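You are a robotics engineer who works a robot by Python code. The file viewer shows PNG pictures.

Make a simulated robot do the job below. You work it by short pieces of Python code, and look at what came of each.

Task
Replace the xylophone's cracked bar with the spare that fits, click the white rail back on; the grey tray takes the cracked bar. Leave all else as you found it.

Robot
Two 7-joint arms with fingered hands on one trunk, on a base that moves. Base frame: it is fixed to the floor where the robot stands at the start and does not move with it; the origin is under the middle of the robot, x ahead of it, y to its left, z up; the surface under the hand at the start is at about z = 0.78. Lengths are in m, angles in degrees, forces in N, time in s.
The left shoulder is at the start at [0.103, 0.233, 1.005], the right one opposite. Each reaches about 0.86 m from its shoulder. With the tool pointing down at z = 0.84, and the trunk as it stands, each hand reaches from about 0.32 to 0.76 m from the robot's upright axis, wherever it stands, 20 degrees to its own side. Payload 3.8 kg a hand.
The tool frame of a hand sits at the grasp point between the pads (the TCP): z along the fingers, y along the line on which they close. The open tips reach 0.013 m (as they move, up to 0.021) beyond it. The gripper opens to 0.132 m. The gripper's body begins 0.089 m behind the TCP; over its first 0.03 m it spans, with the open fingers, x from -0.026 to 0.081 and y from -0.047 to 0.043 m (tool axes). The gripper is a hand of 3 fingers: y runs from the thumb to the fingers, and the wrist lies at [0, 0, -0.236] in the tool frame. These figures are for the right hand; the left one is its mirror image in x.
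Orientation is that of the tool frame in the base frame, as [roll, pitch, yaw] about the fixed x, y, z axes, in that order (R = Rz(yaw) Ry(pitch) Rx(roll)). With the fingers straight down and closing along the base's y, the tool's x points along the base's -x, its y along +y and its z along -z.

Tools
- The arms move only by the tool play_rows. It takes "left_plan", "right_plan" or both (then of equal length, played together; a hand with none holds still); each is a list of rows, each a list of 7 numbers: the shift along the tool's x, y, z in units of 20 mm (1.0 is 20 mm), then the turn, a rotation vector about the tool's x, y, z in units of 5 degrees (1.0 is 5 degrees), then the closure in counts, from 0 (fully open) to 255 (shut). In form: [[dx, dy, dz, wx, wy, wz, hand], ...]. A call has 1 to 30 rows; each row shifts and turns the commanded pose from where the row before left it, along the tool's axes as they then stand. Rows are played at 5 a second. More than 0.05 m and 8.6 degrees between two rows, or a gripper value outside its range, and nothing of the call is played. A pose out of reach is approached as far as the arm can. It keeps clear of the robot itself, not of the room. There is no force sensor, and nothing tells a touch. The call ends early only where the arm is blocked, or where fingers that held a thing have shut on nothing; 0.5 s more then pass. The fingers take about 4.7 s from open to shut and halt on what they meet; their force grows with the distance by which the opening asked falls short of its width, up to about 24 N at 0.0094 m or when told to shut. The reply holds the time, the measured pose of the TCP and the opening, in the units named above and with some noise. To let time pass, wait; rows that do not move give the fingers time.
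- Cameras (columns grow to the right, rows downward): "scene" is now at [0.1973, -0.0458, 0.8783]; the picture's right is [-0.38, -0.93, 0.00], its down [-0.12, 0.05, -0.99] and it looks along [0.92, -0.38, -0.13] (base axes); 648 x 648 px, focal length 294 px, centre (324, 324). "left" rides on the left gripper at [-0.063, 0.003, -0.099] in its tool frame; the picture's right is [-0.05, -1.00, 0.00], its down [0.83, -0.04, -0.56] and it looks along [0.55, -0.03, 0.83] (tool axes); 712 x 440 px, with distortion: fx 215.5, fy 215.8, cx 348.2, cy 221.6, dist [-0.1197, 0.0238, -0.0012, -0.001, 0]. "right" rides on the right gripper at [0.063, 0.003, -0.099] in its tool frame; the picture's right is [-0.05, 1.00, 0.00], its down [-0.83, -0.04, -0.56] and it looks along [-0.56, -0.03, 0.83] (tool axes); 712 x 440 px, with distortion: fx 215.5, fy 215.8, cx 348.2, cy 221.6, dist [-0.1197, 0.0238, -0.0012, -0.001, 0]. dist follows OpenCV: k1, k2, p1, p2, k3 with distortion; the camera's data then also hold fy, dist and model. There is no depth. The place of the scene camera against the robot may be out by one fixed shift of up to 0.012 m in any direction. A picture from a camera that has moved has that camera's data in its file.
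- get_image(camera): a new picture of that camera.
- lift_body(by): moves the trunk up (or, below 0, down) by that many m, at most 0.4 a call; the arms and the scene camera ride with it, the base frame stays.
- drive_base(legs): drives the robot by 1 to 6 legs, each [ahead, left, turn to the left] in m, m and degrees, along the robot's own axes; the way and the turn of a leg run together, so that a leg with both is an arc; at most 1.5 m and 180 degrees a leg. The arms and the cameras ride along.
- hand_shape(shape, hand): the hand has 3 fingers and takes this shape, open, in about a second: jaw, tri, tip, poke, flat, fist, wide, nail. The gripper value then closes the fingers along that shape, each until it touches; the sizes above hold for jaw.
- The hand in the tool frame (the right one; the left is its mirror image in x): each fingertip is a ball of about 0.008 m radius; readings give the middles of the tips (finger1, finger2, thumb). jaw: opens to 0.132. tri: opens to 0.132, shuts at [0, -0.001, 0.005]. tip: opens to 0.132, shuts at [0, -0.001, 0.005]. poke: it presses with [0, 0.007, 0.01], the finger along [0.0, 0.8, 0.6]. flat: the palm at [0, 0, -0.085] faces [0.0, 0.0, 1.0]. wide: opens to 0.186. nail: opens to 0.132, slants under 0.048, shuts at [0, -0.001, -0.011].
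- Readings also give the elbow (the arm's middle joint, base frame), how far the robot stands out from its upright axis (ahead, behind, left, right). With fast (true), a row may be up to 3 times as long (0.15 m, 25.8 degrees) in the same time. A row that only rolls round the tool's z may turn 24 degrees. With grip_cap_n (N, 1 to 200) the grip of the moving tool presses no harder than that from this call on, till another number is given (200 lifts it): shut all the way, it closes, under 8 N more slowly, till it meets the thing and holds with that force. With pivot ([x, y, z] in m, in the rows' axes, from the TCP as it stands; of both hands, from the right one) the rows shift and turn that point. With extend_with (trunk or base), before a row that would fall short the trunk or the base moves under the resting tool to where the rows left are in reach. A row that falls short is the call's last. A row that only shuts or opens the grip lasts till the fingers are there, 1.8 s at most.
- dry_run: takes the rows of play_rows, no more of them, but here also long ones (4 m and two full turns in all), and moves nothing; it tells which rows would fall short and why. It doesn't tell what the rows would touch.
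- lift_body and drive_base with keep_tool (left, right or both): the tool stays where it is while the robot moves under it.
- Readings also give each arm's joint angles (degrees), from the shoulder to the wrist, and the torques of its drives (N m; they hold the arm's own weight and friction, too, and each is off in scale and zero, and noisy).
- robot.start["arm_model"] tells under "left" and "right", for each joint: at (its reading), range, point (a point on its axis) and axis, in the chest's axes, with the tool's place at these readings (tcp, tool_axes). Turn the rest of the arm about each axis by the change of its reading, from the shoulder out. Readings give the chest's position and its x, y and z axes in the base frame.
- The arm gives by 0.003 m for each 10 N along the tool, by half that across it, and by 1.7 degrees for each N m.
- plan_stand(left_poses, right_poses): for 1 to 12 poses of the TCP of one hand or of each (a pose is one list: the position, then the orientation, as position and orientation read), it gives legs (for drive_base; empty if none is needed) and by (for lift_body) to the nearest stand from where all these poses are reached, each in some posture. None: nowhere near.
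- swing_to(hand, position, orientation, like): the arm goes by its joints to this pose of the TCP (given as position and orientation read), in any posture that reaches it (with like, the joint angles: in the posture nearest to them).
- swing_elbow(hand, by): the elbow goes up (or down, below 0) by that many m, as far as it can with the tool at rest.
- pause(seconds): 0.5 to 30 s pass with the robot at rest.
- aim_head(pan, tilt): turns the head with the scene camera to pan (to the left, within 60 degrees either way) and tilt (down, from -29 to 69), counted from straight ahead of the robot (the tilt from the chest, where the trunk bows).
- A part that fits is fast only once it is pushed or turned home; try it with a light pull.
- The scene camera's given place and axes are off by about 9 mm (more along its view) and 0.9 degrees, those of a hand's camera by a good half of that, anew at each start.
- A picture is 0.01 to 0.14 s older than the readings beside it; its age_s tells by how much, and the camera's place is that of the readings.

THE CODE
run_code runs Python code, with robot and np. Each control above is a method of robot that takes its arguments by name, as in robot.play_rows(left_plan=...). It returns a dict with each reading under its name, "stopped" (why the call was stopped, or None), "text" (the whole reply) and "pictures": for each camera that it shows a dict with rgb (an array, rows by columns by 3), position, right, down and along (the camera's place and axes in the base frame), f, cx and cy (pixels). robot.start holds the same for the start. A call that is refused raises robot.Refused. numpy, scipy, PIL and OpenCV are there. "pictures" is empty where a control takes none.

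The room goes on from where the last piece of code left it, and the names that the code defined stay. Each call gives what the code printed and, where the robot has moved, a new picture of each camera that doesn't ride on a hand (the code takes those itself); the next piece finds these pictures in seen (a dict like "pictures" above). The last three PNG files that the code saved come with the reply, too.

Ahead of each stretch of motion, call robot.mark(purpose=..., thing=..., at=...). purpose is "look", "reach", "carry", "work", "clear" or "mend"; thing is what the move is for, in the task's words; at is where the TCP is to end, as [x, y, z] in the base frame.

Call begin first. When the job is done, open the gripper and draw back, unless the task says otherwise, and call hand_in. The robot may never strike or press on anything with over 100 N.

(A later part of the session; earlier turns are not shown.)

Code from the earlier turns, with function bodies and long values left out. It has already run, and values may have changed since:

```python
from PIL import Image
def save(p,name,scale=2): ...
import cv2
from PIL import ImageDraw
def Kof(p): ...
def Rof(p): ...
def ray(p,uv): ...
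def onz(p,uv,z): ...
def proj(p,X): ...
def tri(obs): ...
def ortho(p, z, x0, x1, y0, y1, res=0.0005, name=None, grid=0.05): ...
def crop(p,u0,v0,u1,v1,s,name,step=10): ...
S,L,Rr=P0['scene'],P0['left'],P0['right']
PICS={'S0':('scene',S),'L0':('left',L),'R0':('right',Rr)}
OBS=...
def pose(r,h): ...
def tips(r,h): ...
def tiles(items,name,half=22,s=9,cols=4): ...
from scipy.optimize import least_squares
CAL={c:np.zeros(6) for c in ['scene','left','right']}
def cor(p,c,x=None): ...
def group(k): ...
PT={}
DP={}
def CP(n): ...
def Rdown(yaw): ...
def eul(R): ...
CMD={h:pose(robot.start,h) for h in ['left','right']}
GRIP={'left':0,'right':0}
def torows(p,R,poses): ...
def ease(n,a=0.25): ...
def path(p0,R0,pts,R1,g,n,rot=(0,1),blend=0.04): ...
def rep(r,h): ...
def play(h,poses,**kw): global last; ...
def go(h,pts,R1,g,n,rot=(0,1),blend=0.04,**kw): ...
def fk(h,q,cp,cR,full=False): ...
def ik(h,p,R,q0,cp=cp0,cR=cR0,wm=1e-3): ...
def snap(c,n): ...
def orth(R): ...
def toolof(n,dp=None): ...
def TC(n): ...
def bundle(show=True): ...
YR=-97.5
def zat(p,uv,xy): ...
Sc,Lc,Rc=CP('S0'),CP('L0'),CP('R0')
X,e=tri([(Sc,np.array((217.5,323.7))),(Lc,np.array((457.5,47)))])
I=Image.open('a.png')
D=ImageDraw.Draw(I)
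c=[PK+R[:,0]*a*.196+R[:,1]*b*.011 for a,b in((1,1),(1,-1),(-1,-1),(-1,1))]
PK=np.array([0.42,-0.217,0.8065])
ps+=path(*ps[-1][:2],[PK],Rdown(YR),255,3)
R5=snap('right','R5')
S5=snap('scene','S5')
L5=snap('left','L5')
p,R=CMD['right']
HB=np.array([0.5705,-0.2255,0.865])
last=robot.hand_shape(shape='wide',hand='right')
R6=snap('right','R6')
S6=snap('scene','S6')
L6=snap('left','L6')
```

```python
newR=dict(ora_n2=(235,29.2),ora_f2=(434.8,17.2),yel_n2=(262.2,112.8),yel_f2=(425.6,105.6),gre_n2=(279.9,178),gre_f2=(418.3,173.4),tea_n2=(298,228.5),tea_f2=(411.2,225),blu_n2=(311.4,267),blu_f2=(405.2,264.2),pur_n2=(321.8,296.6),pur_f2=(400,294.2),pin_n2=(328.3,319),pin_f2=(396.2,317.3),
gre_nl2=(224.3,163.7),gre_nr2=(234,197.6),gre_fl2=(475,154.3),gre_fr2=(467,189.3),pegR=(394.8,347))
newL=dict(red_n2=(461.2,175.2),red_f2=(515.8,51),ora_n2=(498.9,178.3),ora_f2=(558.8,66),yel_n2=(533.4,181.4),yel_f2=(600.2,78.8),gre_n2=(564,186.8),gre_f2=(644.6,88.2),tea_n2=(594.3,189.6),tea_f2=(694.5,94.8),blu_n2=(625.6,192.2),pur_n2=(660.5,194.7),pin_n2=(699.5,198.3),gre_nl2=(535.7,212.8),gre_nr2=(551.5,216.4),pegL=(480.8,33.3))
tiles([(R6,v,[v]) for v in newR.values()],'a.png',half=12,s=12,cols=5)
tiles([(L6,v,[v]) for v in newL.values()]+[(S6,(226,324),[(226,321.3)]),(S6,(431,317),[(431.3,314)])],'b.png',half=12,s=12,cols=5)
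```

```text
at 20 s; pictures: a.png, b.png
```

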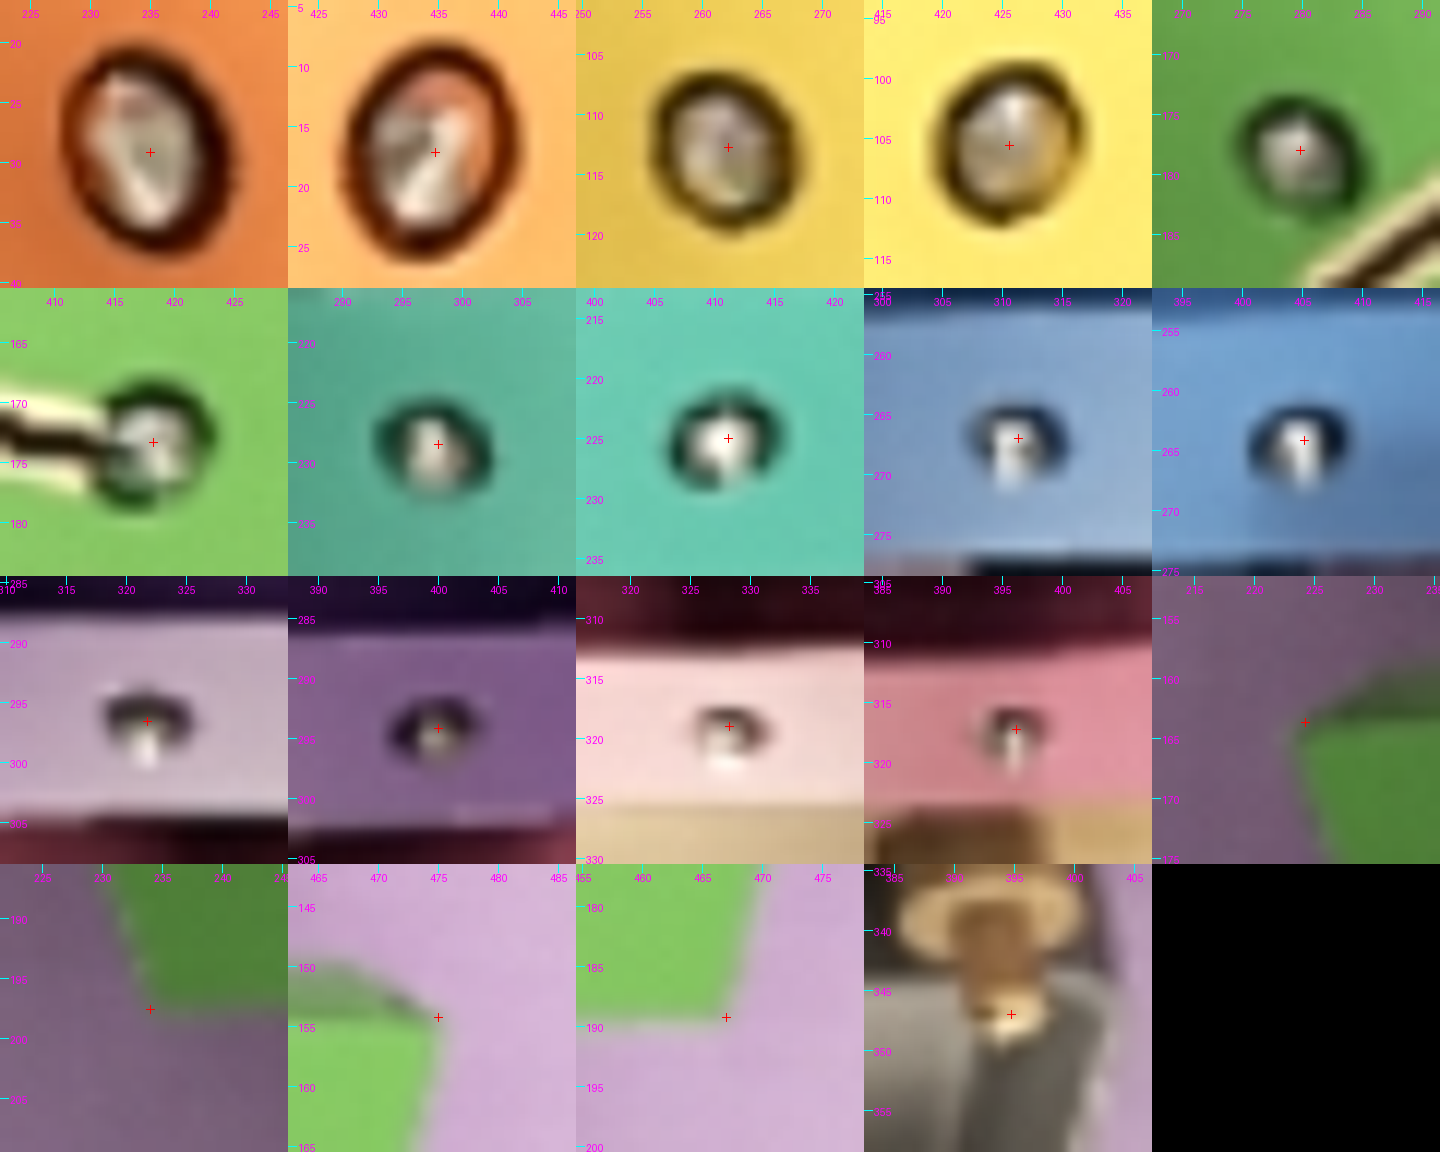

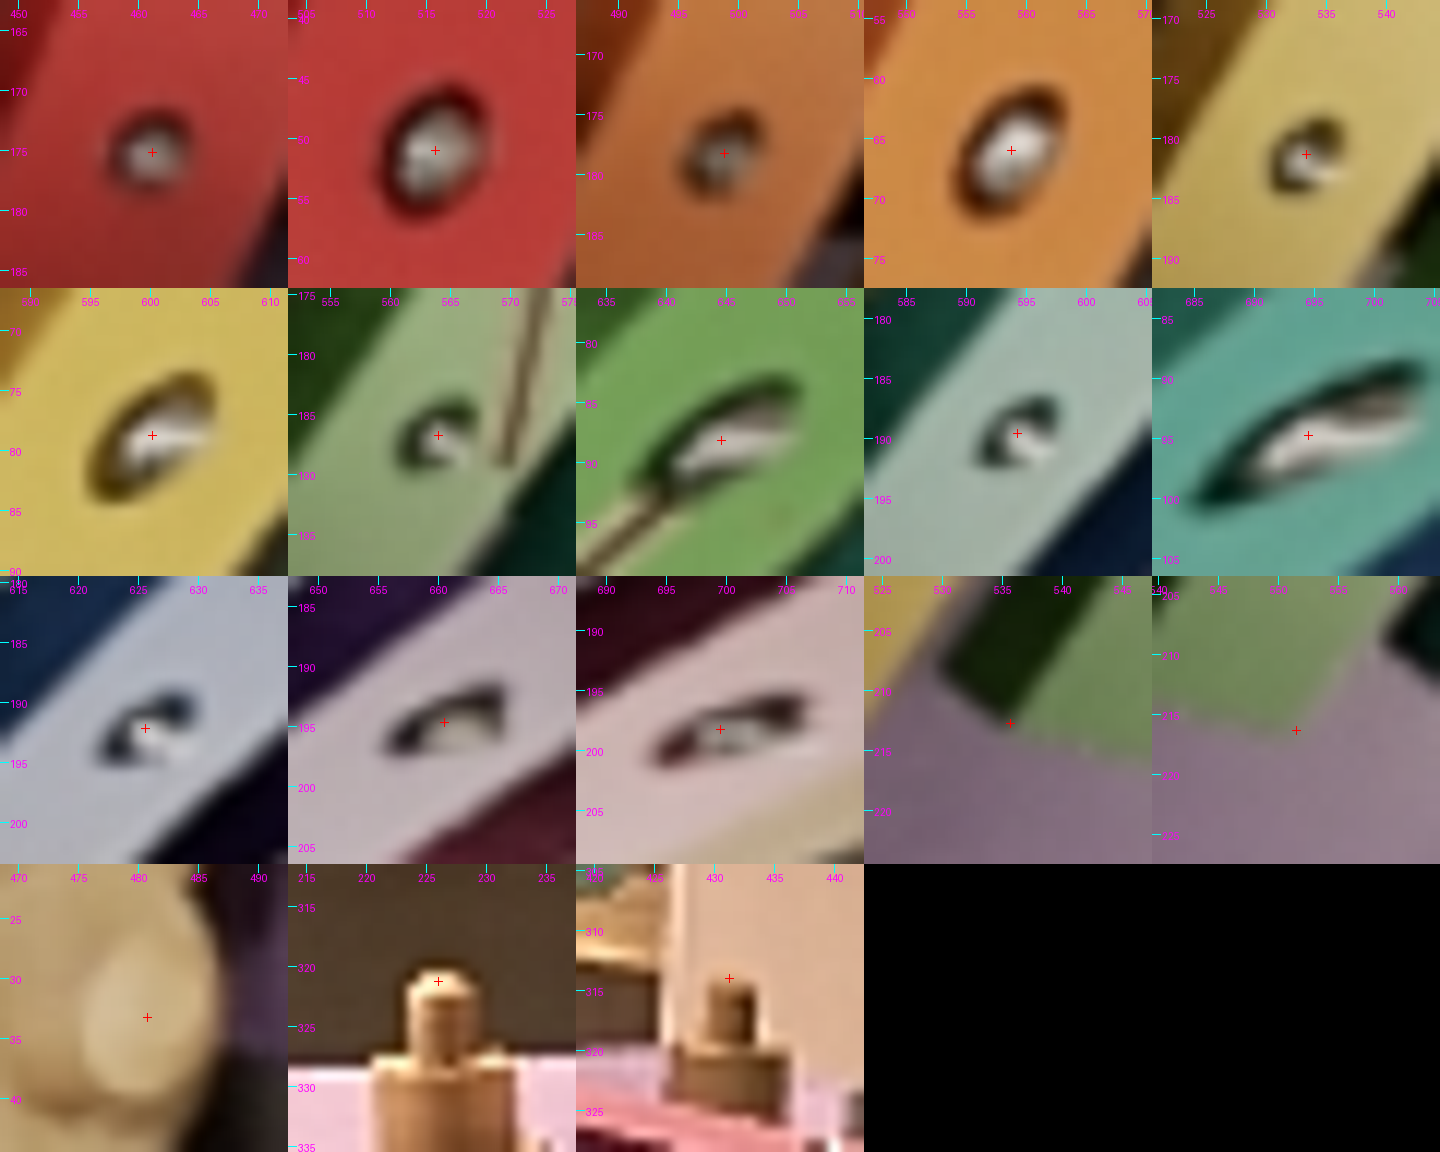

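```python
for k,v in newR.items(): OBS.setdefault(k,{})['R6']=(v[0]-0.15,v[1]+0.1)
OBS['gre_nl2']['R6']=(223.6,164.4)
for k,v in newL.items(): OBS.setdefault(k,{})['L6']=v
OBS['pegL']['S6']=(226.2,320.7);OBS['pegR']['S6']=(431.3,314)
def blob(p,uv,r=8):
    g=np.asarray(p['rgb']).astype(float)[...,1];u,v=int(round(uv[0])),int(round(uv[1]));w=g[v-r:v+r+1,u-r:u+r+1]
    bg=np.median(w);lo=w.min();m=np.clip((bg-w)/(bg-lo),0.25,0.75)-0.25;yy,xx=np.mgrid[v-r:v+r+1,u-r:u+r+1]
    return ((m*xx).sum()/m.sum(),(m*yy).sum()/m.sum())
for k in ['sA_r','sA_l','sB_r','sB_l','sC_r']:
    OBS[k]['L0']=blob(L,OBS[k]['L0'],6);OBS[k]['L6']=blob(L6,OBS[k]['L0'],6);print(np.round(OBS[k]['L0'],2),np.round(OBS[k]['L6'],2))
bundle(False)
p,R=toolof('R6');print(p,eul(R))
for k in ['gre_n2','gre_f2','gre_nl2','gre_nr2','gre_fl2','gre_fr2','pegL','pegR']: print(k,PT[k],R.T@(PT[k]-p))
for c in ['red','ora','yel','gre','tea','blu','pur','pin']:
    d=PT[c+'_f2']-PT[c+'_n2'];print(c,np.linalg.norm(d).round(4),np.degrees(np.arctan2(d[1],d[0])).round(2))
for b in 'ABC': print(b,np.linalg.norm(PT['s%s_l'%b]-PT['s%s_r'%b]),np.linalg.norm(PT['s%s_fl'%b]-PT['s%s_fr'%b]))
# thumb geometry from the left camera, in the tool's x=0 plane
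def onplane(q,uv,p0,n):
    v=ray(q,uv);return q['position']+v*((p0-q['position'])@n)/(v@n)
for uv,off in (((571,262.5),0),((589.5,270.5),.009),((650.5,270),.011)):
    print(R.T@(onplane(CP('L6'),uv,p+R[:,0]*off,R[:,0])-p))
```

```text
[275.66 107.03] [275.66 107.01]
[198.79  95.14] [198.8   95.09]
[288.15 165.39] [288.17 165.4 ]
[191.8  149.55] [191.86 149.51]
[280.1  208.83] [280.09 208.83]
scene [  5.548   -9.9489 -38.092 ] [-0.6348  0.3271  0.1764]
left [ 1.2117 -1.9418 -4.1387] [ 0.0887 -0.4419 -0.2153]
right [-1.3652  3.5812 16.3508] [ 0.2548  0.0927 -0.3791]
planes [0.8184 0.7939 0.8337]
S0 rms 0.21 [0. 0. 0.] []
L0 rms 0.18 [-1.   0.2  0.2] []
R0 rms 0.23 [0.4 1.2 0.7] []
R1 rms 0.21 [ 0.3 -0.5 -0.1] []
R2 rms 0.23 [-0.1 -0.6 -0.5] []
R6 rms 0.08 [ 0.2 -0.1  0.4] []
S6 rms 0.05 [-0. -0. -0.] []
L6 rms 0.11 [-0.9 -0.   0. ] []
known S0 [-2.6  0.4]
known S0 [-1.7  0.9]
tip left [-0.  -1.5]
tip left [1.1 0.7]
tip left [1.4 0.5]
tip right [ 0.4 -2. ]
tip right [-0.8  0.7]
tip right [-0.5  1.4]
[ 0.571  -0.2256  0.8637] [-179.7006    0.1622   82.8544]
gre_n2 [ 0.5243 -0.22    0.8186] [-0.0001 -0.0468  0.0453]
gre_f2 [ 0.6145 -0.232   0.8186] [-0.0008  0.0442  0.0449]
gre_nl2 [ 0.49   -0.2036  0.8184] [ 0.0119 -0.0828  0.0457]
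gre_nr2 [ 0.4863 -0.2278  0.8185] [-0.0126 -0.0835  0.0456]
gre_fl2 [ 0.6515 -0.2243  0.8184] [0.0115 0.08   0.0448]
gre_fr2 [ 0.6489 -0.2488  0.8184] [-0.0132  0.0805  0.0448]
pegL [ 0.6342 -0.0711  0.8341] [0.1612 0.0437 0.0289]
pegR [ 0.5883 -0.432   0.8334] [-0.2025  0.043   0.0306]
red 0.105 -7.49
ora 0.0992 -7.37
yel 0.0934 -7.46
gre 0.091 -7.6
tea 0.0857 -7.42
blu 0.0811 -7.28
pur 0.0766 -7.16
pin 0.0745 -7.47
A 0.07449177279880888 0.13451517137680355
B 0.1053156328149627 0.19003225121438544
C 0.09169388184588959 0.16424995685106417
[-0.     -0.1034 -0.0126]
[ 0.009  -0.0945 -0.0333]
[ 0.011  -0.0687 -0.0566]
at 20 s; pictures: none, as the robot has not moved
```

```python
YB=-97.7;BG=np.array([0.5697,-0.2256,0.809])
robot.mark(purpose="reach",thing="cracked bar",at=BG.tolist())
go('right',[BG],Rdown(YB),0,8,rot=(0,.6))
R7=snap('right','R7')
def locate(n,obs):
    c,p=PICS[n];X=np.array([PT[k] for k in obs]);uv=np.array(list(obs.values()))
    f=lambda d:np.r_[((proj(cor(p,c,CAL[c]+d),X)-uv)/0.3).ravel(),d/np.array([.001]*3+[.0015]*3)]
    s=least_squares(f,np.zeros(6),x_scale=1e-3,loss='soft_l1',f_scale=2);DP[n]=s.x
    print(n,'fit rms',(np.sqrt((s.fun[:-6]**2).mean())*.3).round(2),'tool',toolof(n)[0],eul(toolof(n)[1]));return CP(n)
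def match(n,ref,keys,z=None,half=0.007,srch=0.004,res=0.0002):
    # match small top-down patches round known points
    out={}
    for k in keys:
        X=PT[k];uv=proj(CP(n),X)
        if not(10<uv[0]<700 and 10<uv[1]<430): continue
        A=ortho(CP(ref),X[2],X[0]-half,X[0]+half,X[1]-half,X[1]+half,res);h2=half+srch
        B=ortho(CP(n),X[2],X[0]-h2,X[0]+h2,X[1]-h2,X[1]+h2,res)
        m=cv2.matchTemplate(B,A,cv2.TM_CCOEFF_NORMED);i,j=np.unravel_index(m.argmax(),m.shape)
        if m.max()>0.6: out[k]=tuple(proj(CP(n),X+[srch-i*res,srch-j*res,0]))
    return out
HK=[c+s for c in ['ora','yel','tea','blu','pur','pin'] for s in ('_n2','_f2')]
o=match('R7','R6',HK+['gre_n2','gre_f2']);print(list(o));R7=locate('R7',o)
p,R=toolof('R7')
for k in ['gre_n2','gre_f2','gre_nl2','gre_nr2','gre_fl2','gre_fr2']: print(k,R.T@(PT[k]-p))
S7=snap('scene','S7');L7=snap('left','L7')
save(R7,'a.png');crop(S7,290,280,410,370,9,'b.png');crop(L7,480,150,712,270,6,'c.png')
```

```text
t 22.5 stopped None | right [0.569, -0.2255, 0.808] [-179.7, 0.1, 82.4] w 0.1861 
 tips [[0.012, 0.1022, -0.0124], [-0.0121, 0.1034, -0.0132], [-0.0004, -0.1015, -0.016]] 
 q [126.6, 71.0, -89.7, 93.1, 103.0, -83.4, 56.0] tau [14.11, 2.09, 6.83, -2.19, 0.1, -0.04, -0.38] 
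 elbow [0.3526, -0.4289, 1.0737] chest [0.056, 0.0006, 0.9971] base [0.0003, -0.0038, 0.1]
 cmd [ 0.5697 -0.2256  0.809 ] [-180.     0.    82.3]
['yel_n2', 'yel_f2', 'tea_n2', 'tea_f2', 'blu_n2', 'blu_f2', 'pur_n2', 'pur_f2', 'pin_n2', 'pin_f2', 'gre_n2', 'gre_f2']
R7 fit rms 0.19 tool [ 0.5687 -0.2258  0.8083] [-179.6794    0.1536   82.4497]
gre_n2 [-0.0001 -0.0448 -0.01  ]
gre_f2 [-0.0002  0.0462 -0.0105]
gre_nl2 [ 0.0117 -0.081  -0.0097]
gre_nr2 [-0.0128 -0.0814 -0.0097]
gre_fl2 [ 0.0124  0.0819 -0.0106]
gre_fr2 [-0.0122  0.0825 -0.0106]
at 22 s; pictures: scene, a.png, b.png, c.png
```

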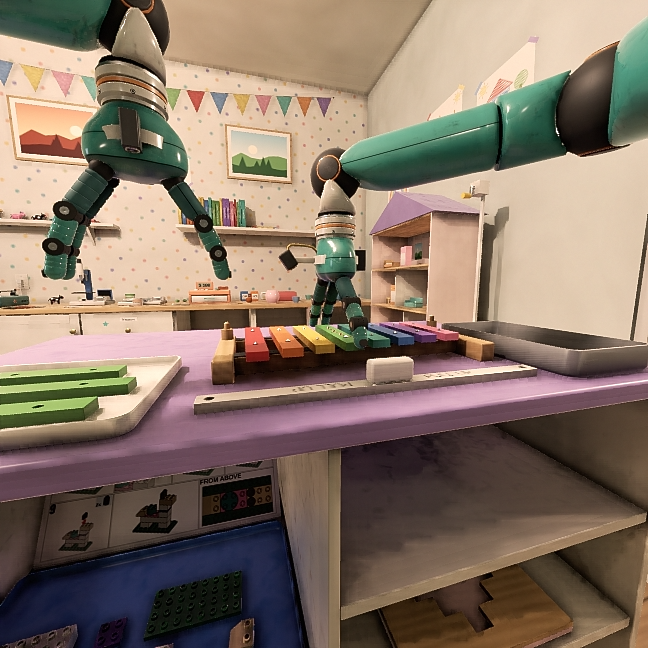

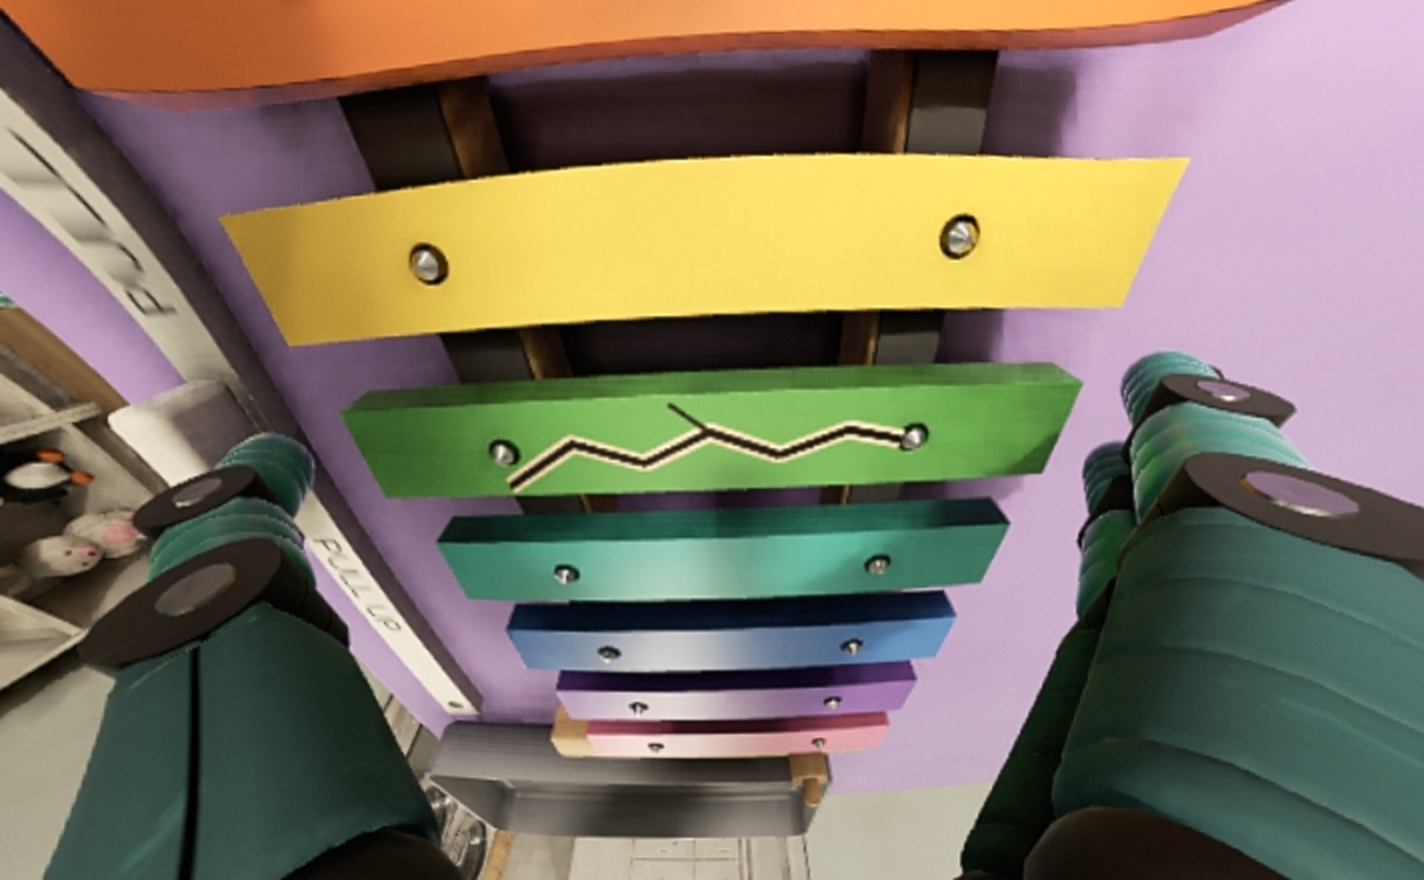

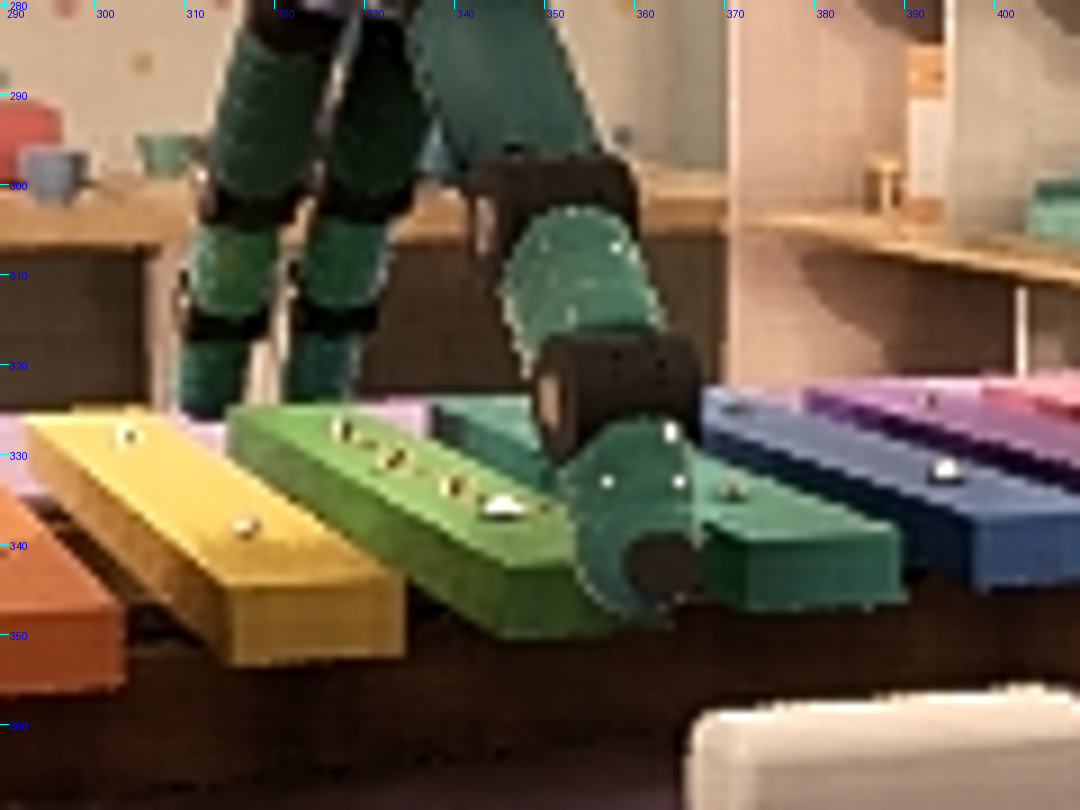

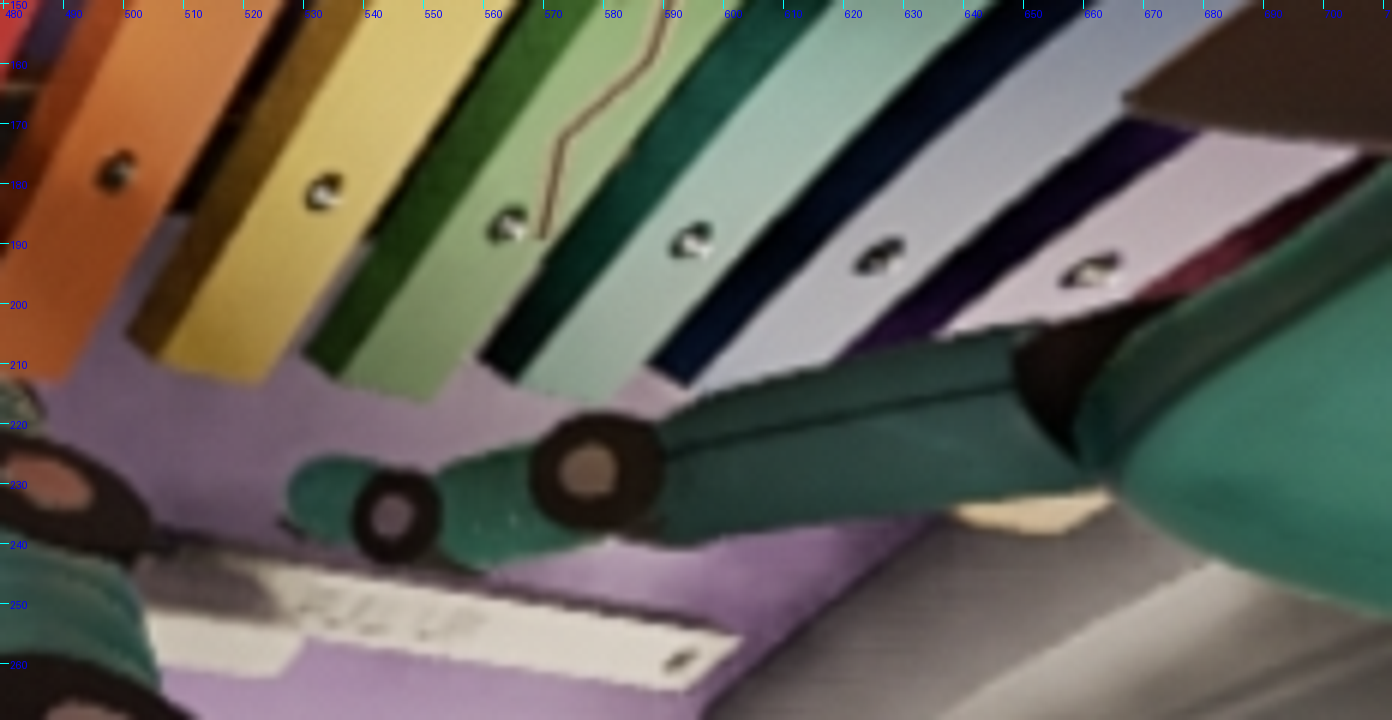

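```python
BG=np.array([0.5702,-0.2258,0.807])
ps=path(*CMD['right'],[BG],Rdown(YB),lambda s:int(10+38*s),5)
play('right',ps+[ps[-1]]*2,grip_cap_n=10)
R8=snap('right','R8')
o=match('R8','R6',HK);R8=locate('R8',o)
S8=snap('scene','S8');L8=snap('left','L8')
save(R8,'a.png');crop(S8,290,280,410,370,9,'b.png');crop(L8,480,150,712,270,6,'c.png')
```

```text
t 25.0 stopped None | right [0.5712, -0.2269, 0.8083] [-179.7, 0.0, 82.4] w 0.1656 
 tips [[0.0121, 0.0908, -0.0045], [-0.0126, 0.0902, -0.0054], [0.0002, -0.09, -0.0062]] 
 q [126.4, 70.9, -89.6, 92.8, 103.0, -83.4, 55.7] tau [12.96, 1.42, 5.74, -2.04, -0.06, 0.04, -0.34] 
 elbow [0.3509, -0.4281, 1.0728] chest [0.0558, 0.0007, 0.9971] base [0.0003, -0.0038, 0.1]
 cmd [ 0.5702 -0.2258  0.807 ] [180.    0.   82.3]
R8 fit rms 0.16 tool [ 0.5699 -0.2259  0.8079] [-179.7102    0.091    82.4376]
at 25 s; pictures: scene, a.png, b.png, c.png
```

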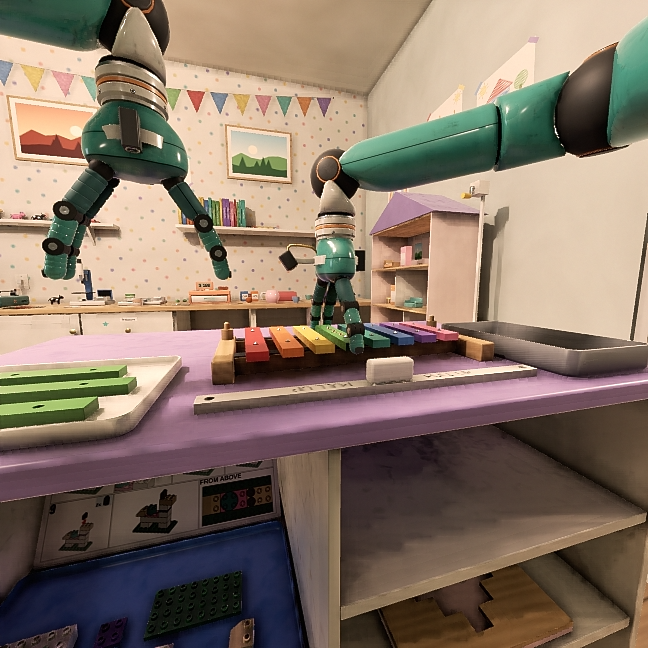

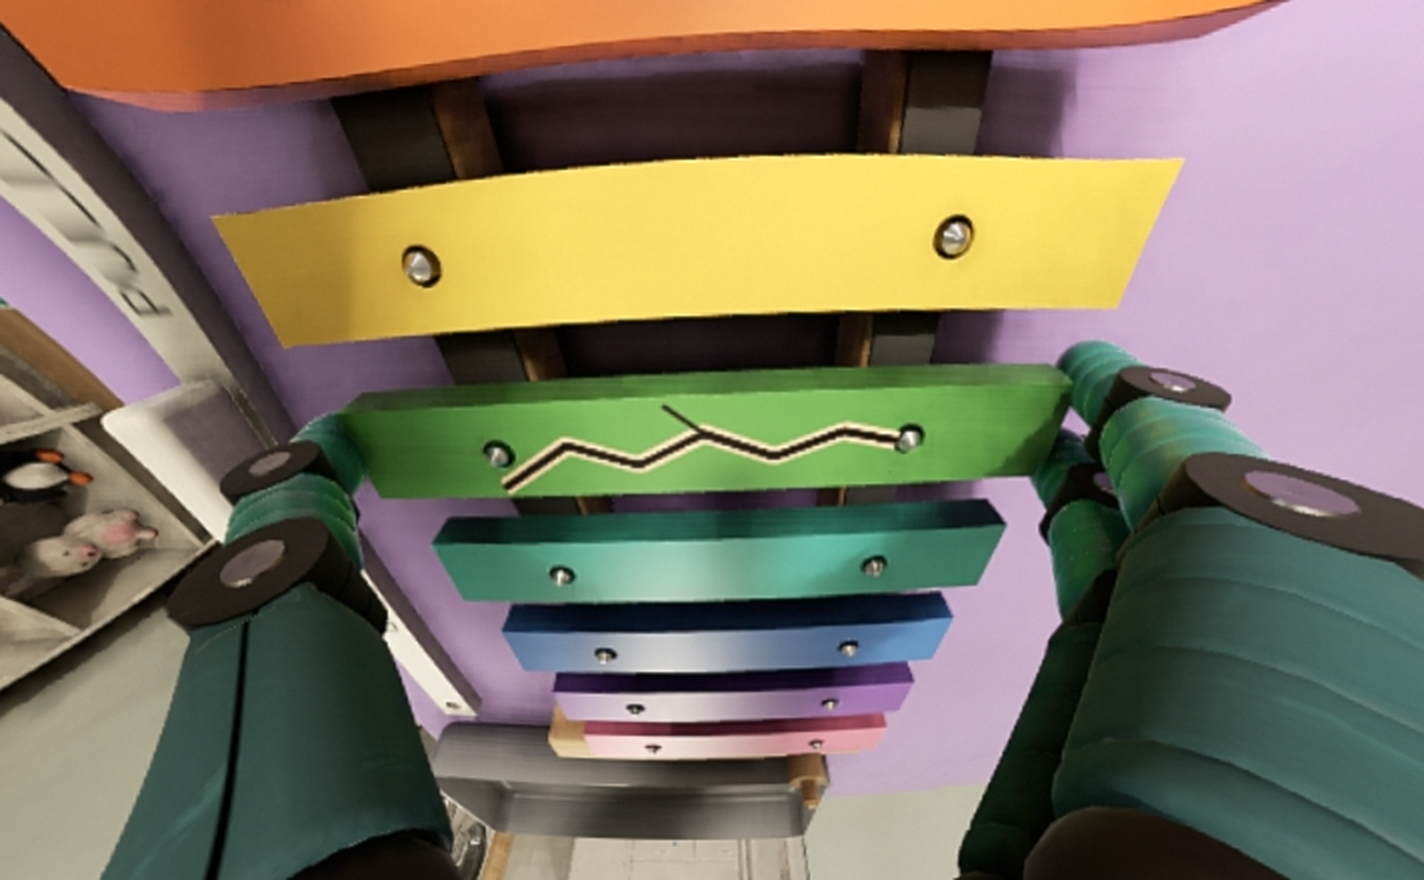

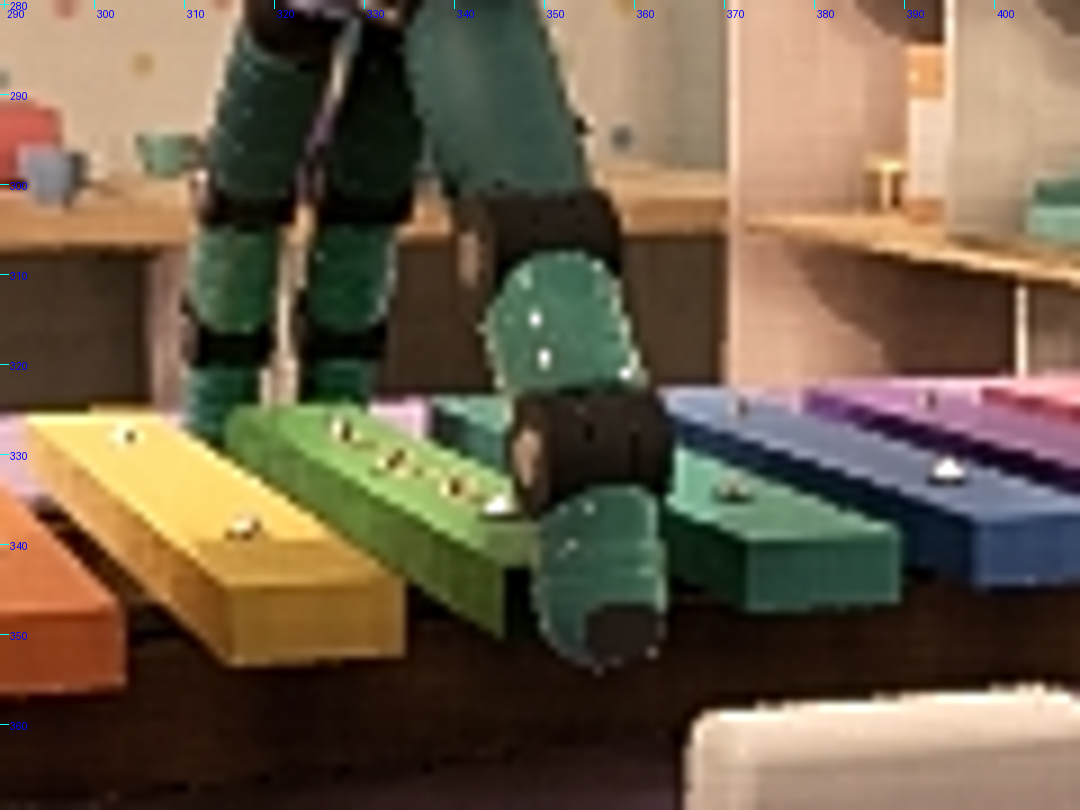

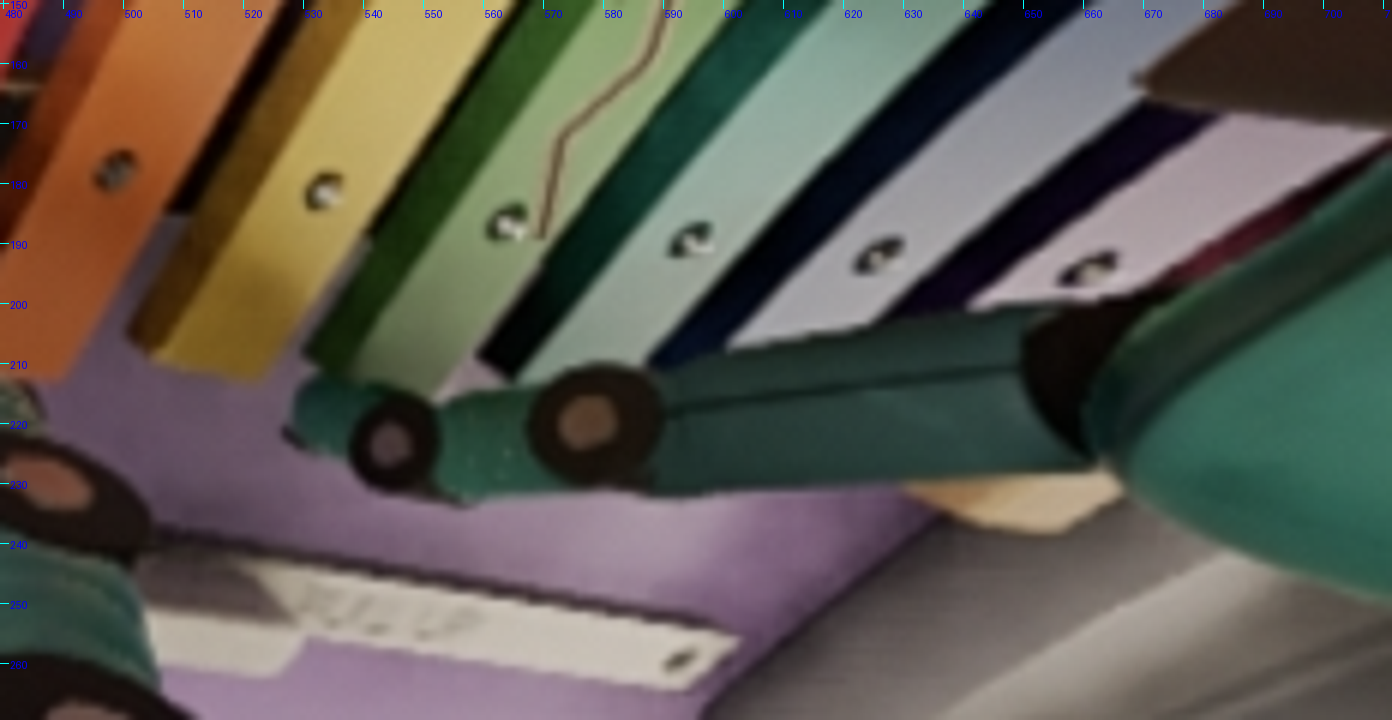

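```python
robot.mark(purpose="carry",thing="cracked bar",at=[0.475,-0.513,0.788])
go('right',[BG+[0,0,0.03]],None,None,8)
R9=snap('right','R9');S9=snap('scene','S9');L9=snap('left','L9')
save(R9,'a.png');crop(S9,280,260,648,400,4,'b.png')
ortho(CP('R0'),0.783,0.33,0.66,-0.66,-0.38,0.0004,'c.png');
```

```text
t 26.8 stopped None | right [0.57, -0.2258, 0.8368] [-179.7, 0.1, 82.4] w 0.1668 
 tips [[0.0121, 0.0908, -0.0045], [-0.0116, 0.0898, -0.0063], [0.0002, -0.09, -0.0062]] 
 q [128.6, 71.3, -88.0, 91.9, 104.4, -86.9, 55.3] tau [14.58, 1.81, 6.86, -2.23, 0.15, -0.06, -0.4] 
 elbow [0.3511, -0.4285, 1.0842] chest [0.056, 0.0006, 0.9971] base [0.0003, -0.0038, 0.1]
 cmd [ 0.5702 -0.2258  0.837 ] [180.    0.   82.3]
at 27 s; pictures: scene, a.png, b.png, c.png
```

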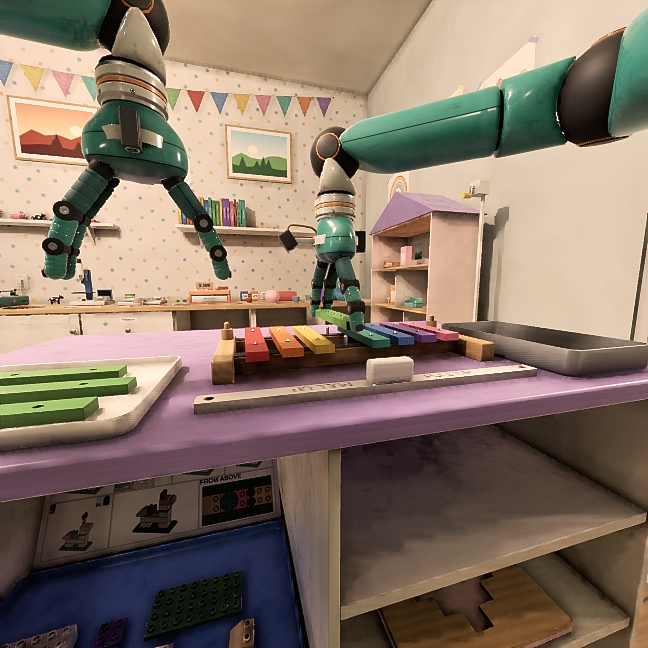

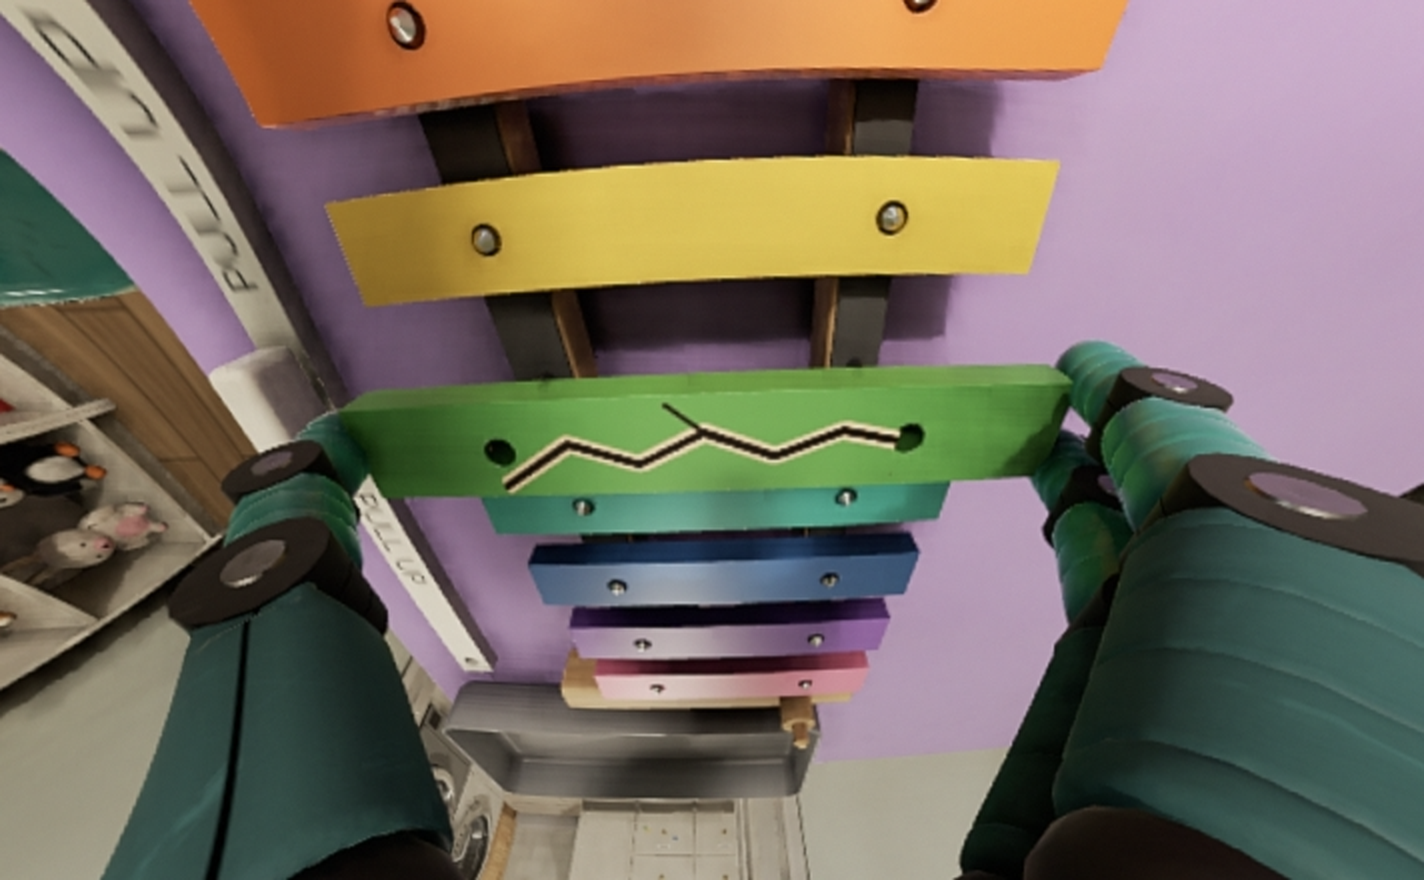

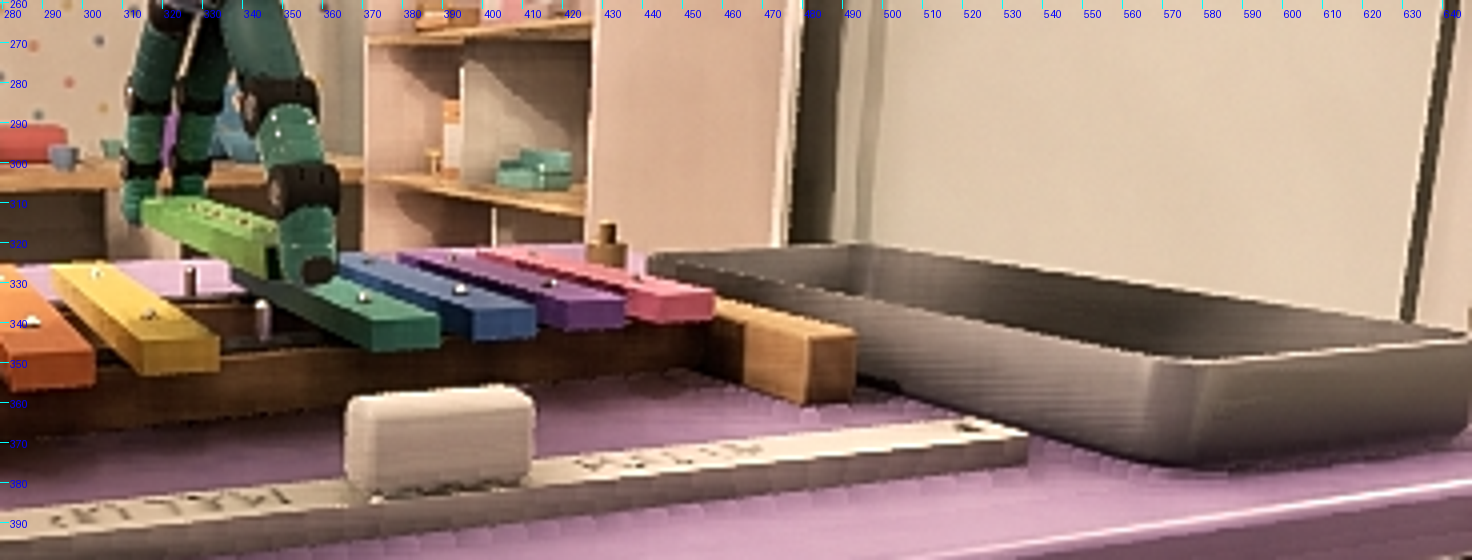

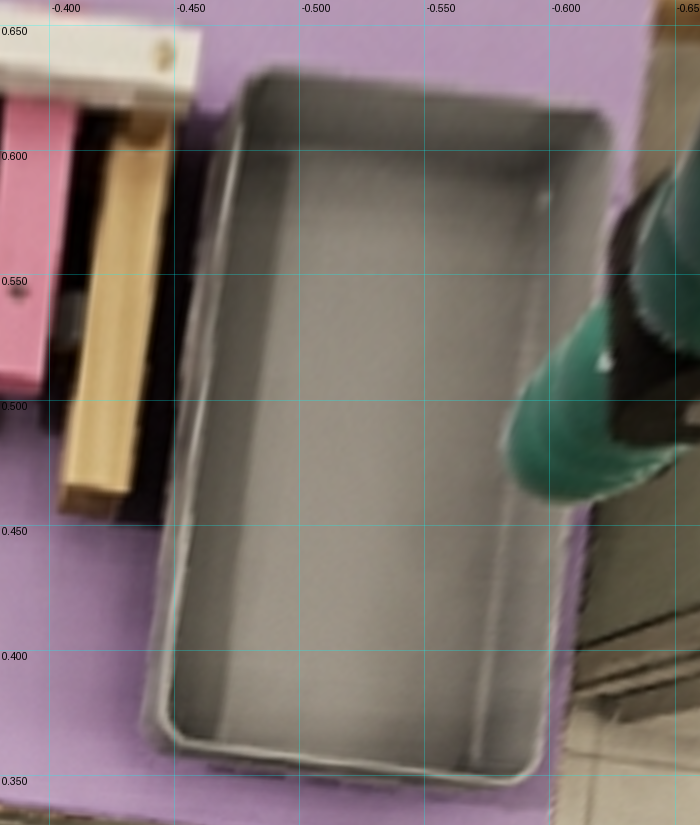

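```python
GT=np.array([0.4765,-0.517,0.788])
robot.mark(purpose="carry",thing="cracked bar",at=GT.tolist())
ps=path(*CMD['right'],[[BG[0],BG[1]-0.01,0.868],[GT[0],GT[1],0.868],GT+[0,0,0.008]],Rdown(-97.3),GRIP['right'],20,blend=0.04)
ps+=path(*ps[-1][:2],[GT],Rdown(-97.3),GRIP['right'],4)
t=robot.dry_run(right_plan=torows(*CMD['right'],ps))['text'];print(t)
if 'every row' in t:
    play('right',ps)
    R10=snap('right','R10');save(R10,'a.png')
    L10=snap('left','L10');S10=snap('scene','S10');crop(L10,430,0,712,300,4,'c.png')
```

```text
every row is in reach
right fingertips at the last pose, as now bent (base frame): [[0.568, -0.516, 0.792], [0.565, -0.54, 0.793], [0.388, -0.505, 0.793]]
t 31.9 stopped None | right [0.4773, -0.5154, 0.7861] [-179.7, 0.1, 82.4] w 0.1669 
 tips [[0.0121, 0.0908, -0.0045], [-0.0121, 0.0897, -0.0057], [0.0002, -0.09, -0.0062]] 
 q [113.3, 107.0, -89.7, 93.0, 104.0, -79.4, 17.7] tau [6.95, 3.37, 6.34, -1.85, 0.07, 0.04, -0.33] 
 elbow [0.1843, -0.5392, 1.0742] chest [0.057, -0.0001, 0.9961] base [0.0003, -0.0038, 0.1]
 cmd [ 0.4765 -0.517   0.788 ] [180.    0.   82.7]
at 32 s; pictures: scene, a.png, c.png
```

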